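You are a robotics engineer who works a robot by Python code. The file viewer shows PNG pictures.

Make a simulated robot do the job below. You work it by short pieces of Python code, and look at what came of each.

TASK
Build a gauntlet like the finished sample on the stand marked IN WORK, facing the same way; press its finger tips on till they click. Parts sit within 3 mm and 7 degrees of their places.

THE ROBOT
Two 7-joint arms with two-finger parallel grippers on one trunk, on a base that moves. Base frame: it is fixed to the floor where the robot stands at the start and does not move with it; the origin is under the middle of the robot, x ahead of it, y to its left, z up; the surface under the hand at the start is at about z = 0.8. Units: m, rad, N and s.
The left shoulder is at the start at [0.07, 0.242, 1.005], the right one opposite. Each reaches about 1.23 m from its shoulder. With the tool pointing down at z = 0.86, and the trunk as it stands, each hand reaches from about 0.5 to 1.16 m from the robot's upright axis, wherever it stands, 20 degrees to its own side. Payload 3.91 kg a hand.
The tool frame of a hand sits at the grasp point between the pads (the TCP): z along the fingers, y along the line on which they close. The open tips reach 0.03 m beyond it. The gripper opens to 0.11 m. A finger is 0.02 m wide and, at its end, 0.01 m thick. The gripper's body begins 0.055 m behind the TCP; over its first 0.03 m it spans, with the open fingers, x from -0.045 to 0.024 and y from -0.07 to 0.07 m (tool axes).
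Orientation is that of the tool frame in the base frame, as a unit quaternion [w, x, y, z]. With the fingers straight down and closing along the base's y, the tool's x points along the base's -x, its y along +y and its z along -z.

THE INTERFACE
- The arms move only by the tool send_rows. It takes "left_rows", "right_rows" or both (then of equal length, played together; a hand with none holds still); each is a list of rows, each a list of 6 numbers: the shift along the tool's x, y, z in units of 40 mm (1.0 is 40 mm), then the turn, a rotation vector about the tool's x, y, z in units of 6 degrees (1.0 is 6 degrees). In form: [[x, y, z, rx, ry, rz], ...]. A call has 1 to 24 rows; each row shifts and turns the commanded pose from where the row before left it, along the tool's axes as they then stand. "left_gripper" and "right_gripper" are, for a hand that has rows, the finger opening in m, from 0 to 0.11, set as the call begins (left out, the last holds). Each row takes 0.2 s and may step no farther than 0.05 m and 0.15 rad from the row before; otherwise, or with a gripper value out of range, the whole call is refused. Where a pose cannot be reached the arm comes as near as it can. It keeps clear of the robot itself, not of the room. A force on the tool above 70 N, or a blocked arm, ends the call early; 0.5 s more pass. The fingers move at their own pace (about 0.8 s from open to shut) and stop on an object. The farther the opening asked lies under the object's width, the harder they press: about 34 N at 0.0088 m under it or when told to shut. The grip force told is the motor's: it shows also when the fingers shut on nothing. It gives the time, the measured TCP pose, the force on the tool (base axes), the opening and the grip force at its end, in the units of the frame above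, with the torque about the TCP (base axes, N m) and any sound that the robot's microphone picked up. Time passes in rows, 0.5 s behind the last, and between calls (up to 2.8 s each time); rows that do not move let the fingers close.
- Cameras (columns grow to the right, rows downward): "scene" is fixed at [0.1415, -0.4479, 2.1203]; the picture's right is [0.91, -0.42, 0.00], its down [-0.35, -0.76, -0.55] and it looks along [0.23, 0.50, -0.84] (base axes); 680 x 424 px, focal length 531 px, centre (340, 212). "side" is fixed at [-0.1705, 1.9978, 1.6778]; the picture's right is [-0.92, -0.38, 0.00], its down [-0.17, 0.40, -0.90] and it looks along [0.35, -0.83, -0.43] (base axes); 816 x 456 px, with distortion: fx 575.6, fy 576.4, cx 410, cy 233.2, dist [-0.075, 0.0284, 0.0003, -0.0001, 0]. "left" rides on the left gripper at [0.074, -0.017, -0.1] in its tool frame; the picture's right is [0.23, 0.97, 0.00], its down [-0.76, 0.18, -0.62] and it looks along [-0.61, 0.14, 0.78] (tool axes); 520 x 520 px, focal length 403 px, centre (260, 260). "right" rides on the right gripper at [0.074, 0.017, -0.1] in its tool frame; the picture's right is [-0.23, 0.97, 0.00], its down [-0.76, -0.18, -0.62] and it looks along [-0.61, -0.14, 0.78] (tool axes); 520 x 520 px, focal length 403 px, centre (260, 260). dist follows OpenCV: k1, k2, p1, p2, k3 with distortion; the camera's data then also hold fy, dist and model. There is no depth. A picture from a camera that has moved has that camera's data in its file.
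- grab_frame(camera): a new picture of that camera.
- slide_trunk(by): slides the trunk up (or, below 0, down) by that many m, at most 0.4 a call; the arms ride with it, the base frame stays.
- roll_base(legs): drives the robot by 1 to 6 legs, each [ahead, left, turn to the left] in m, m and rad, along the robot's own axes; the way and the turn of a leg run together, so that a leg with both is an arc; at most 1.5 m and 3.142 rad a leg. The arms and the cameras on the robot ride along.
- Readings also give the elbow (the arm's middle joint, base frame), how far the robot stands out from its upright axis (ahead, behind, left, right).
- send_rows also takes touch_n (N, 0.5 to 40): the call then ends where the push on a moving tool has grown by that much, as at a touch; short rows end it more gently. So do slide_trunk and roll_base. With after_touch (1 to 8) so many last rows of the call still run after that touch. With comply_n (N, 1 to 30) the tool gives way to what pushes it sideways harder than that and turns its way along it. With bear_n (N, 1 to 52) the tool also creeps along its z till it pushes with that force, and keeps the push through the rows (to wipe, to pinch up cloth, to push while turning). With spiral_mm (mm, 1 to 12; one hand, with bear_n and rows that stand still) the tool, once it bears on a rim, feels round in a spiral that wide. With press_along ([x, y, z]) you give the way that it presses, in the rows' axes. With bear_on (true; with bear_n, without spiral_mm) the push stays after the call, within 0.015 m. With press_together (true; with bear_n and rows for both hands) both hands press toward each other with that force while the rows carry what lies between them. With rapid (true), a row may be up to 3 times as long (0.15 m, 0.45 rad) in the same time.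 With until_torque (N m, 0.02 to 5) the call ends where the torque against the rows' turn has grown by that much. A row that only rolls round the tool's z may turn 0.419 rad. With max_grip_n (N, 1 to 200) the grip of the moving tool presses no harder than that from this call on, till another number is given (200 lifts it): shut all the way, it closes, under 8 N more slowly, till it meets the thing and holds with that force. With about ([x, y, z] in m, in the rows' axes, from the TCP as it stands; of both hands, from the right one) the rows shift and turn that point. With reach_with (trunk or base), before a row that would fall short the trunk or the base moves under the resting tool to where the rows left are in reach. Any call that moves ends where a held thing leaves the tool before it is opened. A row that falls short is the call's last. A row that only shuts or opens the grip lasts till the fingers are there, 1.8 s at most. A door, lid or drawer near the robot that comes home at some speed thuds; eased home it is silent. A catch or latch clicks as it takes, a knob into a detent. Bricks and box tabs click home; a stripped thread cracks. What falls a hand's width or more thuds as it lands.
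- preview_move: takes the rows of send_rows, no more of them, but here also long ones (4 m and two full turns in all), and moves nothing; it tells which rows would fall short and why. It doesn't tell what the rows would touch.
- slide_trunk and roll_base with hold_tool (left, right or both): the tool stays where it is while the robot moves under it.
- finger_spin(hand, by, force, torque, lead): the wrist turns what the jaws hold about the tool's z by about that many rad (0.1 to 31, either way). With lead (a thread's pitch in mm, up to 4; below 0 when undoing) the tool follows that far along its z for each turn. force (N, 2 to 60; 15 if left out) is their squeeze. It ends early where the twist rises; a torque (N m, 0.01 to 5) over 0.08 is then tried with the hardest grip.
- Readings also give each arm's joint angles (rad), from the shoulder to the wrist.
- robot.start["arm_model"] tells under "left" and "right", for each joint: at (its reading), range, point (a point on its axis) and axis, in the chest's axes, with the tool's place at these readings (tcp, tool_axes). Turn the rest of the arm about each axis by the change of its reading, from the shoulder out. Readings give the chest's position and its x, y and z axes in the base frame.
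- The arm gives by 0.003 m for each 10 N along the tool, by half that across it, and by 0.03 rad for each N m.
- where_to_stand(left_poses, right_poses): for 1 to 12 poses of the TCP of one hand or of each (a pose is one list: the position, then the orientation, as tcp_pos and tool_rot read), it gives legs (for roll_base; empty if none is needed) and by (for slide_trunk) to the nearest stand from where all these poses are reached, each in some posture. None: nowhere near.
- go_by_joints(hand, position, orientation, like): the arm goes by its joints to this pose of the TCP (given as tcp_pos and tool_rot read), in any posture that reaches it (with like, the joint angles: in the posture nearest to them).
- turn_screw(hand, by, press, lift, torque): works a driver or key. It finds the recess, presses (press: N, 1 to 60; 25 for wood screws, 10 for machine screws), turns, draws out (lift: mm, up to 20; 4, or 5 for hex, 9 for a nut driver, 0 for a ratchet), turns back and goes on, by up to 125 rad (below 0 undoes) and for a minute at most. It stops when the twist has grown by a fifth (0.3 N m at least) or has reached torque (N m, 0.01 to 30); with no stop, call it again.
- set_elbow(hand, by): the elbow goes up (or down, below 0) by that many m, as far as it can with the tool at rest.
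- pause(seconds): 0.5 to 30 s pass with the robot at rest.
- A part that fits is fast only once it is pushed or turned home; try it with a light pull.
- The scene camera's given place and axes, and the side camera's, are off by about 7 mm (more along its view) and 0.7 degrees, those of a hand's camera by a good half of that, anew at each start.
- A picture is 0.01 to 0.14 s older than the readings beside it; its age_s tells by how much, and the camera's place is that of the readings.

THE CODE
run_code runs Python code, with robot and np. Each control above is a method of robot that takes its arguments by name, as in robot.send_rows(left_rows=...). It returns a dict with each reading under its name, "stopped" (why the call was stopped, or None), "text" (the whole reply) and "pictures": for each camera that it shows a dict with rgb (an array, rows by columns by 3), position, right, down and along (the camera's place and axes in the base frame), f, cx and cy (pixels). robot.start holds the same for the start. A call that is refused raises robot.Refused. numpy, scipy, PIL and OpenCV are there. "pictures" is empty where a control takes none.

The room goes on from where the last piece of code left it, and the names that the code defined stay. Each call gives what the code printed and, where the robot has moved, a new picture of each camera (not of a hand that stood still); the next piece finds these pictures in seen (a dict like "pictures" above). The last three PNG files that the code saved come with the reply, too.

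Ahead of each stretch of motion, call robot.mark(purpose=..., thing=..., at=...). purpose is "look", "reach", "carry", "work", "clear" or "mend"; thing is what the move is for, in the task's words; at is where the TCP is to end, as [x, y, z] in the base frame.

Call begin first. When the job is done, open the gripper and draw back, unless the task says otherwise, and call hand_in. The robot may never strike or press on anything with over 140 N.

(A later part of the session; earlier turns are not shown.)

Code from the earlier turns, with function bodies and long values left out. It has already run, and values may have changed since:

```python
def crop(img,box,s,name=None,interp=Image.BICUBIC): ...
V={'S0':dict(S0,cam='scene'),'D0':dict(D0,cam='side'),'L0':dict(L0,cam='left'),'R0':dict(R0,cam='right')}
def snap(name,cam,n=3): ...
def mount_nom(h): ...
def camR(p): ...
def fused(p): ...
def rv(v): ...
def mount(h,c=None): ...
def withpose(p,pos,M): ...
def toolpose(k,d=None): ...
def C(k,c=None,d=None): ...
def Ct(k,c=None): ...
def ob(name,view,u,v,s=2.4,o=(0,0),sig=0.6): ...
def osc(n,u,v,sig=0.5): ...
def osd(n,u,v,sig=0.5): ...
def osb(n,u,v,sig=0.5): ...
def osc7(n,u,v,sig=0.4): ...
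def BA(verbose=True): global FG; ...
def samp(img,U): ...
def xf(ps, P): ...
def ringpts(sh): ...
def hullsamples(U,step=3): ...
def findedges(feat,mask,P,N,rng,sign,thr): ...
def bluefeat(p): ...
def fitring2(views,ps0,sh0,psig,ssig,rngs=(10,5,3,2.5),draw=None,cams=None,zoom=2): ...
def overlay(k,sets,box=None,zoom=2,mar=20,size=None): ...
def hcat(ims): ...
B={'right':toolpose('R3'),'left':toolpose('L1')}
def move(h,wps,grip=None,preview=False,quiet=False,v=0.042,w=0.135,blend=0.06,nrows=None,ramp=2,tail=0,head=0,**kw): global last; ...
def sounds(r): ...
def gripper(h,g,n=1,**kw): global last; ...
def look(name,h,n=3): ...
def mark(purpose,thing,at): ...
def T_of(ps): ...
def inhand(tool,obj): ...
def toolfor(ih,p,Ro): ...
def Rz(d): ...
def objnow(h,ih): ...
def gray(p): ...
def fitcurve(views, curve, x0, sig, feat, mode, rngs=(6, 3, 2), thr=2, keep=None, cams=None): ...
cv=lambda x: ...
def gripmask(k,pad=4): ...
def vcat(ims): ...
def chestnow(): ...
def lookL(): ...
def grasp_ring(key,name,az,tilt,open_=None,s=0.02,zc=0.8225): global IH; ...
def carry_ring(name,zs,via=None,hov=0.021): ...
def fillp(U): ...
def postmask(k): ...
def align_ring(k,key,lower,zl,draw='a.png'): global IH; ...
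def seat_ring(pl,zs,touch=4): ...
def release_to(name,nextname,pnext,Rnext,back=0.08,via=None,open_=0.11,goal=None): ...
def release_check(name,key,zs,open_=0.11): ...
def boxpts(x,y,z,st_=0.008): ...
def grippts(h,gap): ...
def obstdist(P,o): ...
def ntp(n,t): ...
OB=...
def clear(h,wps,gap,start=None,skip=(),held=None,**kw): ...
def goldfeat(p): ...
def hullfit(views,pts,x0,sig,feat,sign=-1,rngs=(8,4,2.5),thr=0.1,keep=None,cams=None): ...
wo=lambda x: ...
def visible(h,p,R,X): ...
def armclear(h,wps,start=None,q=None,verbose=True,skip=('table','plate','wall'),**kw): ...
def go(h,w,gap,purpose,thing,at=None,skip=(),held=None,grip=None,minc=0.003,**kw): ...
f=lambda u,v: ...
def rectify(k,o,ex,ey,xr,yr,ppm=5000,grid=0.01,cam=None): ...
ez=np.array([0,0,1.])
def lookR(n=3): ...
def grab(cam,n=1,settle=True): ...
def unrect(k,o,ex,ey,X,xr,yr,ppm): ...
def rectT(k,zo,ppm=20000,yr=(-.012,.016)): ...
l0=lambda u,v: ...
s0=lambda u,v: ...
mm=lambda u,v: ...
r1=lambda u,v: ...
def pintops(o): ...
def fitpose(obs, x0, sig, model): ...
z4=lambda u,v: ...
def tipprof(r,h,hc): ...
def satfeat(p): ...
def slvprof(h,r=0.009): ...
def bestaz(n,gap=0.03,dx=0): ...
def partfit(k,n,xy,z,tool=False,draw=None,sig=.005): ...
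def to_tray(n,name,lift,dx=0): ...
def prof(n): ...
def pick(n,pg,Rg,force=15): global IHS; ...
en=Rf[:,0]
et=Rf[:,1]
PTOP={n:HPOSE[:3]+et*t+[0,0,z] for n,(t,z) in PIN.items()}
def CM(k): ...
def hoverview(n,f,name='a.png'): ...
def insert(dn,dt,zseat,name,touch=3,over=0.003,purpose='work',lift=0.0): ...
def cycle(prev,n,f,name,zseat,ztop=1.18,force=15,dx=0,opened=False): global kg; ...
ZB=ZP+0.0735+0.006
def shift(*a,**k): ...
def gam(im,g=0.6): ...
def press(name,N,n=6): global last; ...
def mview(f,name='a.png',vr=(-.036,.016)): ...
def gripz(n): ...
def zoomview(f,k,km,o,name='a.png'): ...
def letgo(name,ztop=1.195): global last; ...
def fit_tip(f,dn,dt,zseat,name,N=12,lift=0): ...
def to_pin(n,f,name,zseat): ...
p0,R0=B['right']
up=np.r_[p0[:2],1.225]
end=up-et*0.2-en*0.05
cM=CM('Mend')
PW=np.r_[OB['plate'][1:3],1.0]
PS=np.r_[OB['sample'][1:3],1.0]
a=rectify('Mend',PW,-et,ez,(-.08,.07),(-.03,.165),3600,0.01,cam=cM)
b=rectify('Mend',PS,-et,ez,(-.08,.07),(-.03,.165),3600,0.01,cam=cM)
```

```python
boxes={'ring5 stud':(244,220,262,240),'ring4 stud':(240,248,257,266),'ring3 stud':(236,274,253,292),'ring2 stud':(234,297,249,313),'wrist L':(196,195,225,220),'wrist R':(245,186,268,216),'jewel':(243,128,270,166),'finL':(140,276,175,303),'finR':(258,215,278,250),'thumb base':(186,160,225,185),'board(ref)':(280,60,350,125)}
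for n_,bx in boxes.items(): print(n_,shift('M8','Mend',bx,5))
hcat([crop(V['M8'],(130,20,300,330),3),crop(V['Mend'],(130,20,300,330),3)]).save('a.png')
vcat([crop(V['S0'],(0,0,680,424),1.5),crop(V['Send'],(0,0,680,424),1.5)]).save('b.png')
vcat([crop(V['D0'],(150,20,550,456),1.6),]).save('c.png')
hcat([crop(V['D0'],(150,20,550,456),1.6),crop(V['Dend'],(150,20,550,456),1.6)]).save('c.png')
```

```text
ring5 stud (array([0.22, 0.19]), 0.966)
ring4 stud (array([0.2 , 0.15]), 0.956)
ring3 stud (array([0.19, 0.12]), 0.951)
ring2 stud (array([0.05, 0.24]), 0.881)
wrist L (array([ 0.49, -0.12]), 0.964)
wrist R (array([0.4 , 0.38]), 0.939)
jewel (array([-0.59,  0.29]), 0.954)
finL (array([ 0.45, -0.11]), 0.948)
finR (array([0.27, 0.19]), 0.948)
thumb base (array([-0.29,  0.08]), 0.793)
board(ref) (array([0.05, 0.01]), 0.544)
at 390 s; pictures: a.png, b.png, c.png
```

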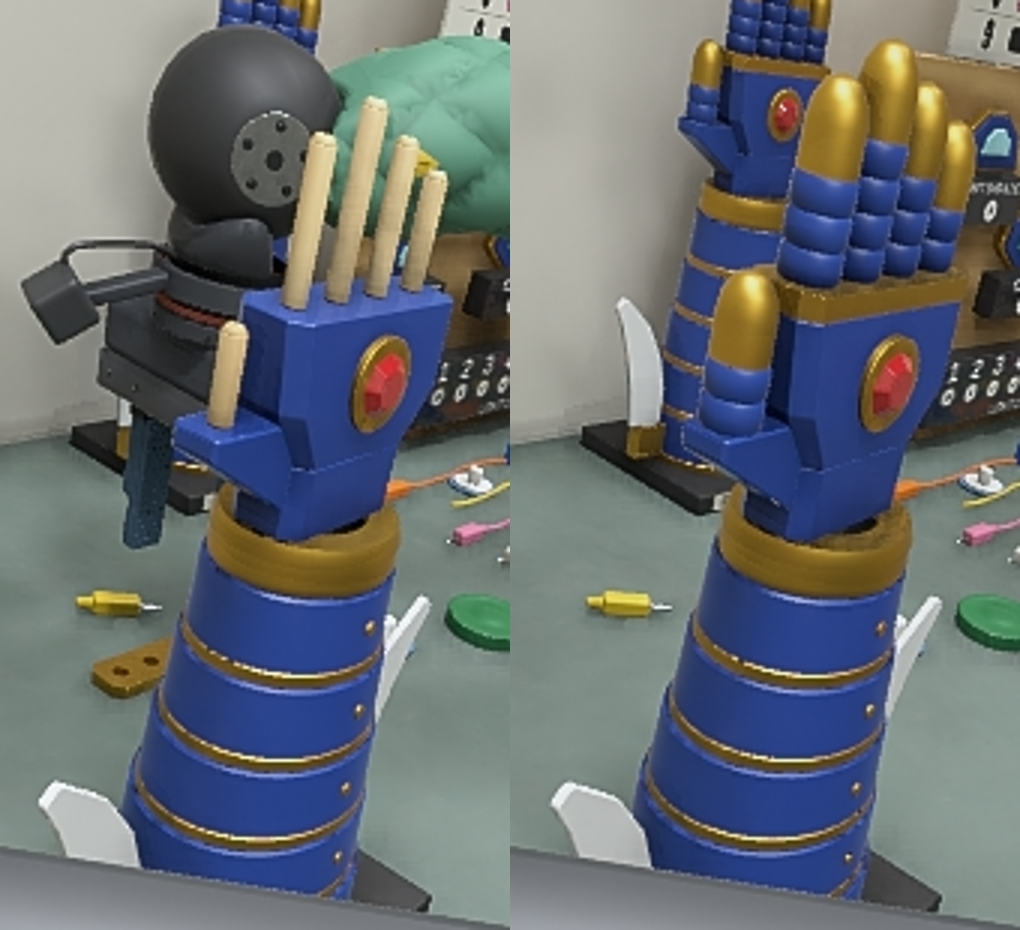

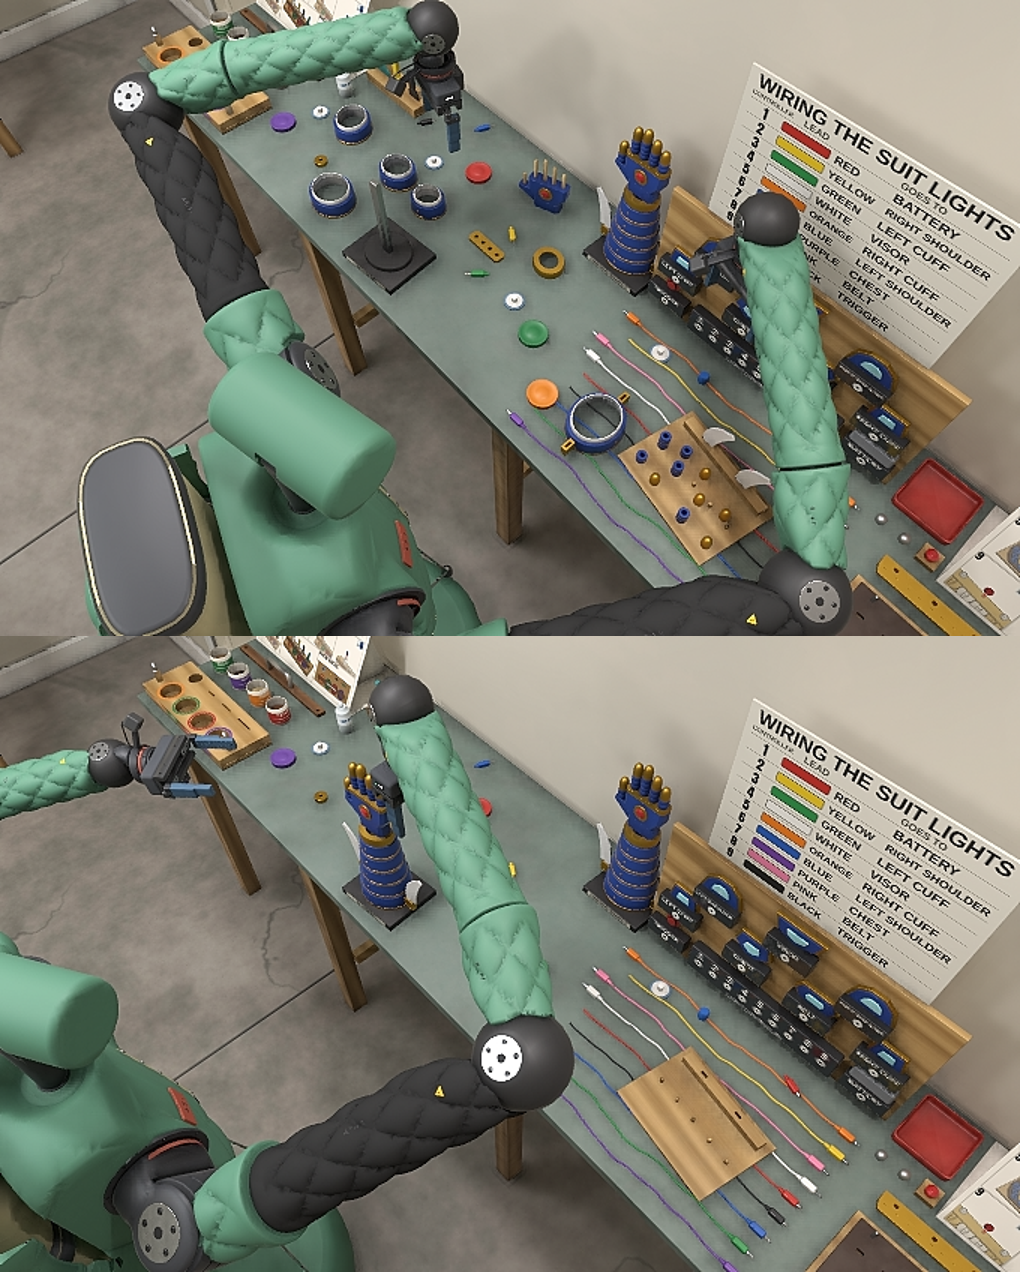

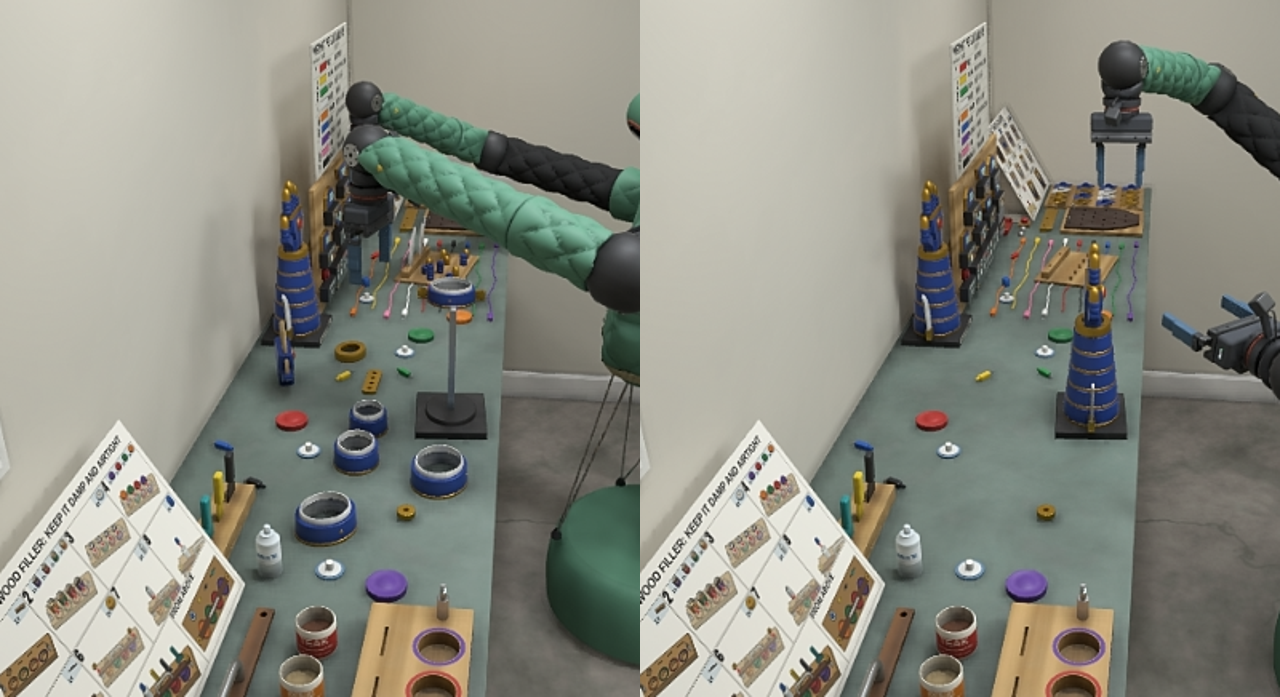

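Request:
hand_in()

```text
Handed in.
```

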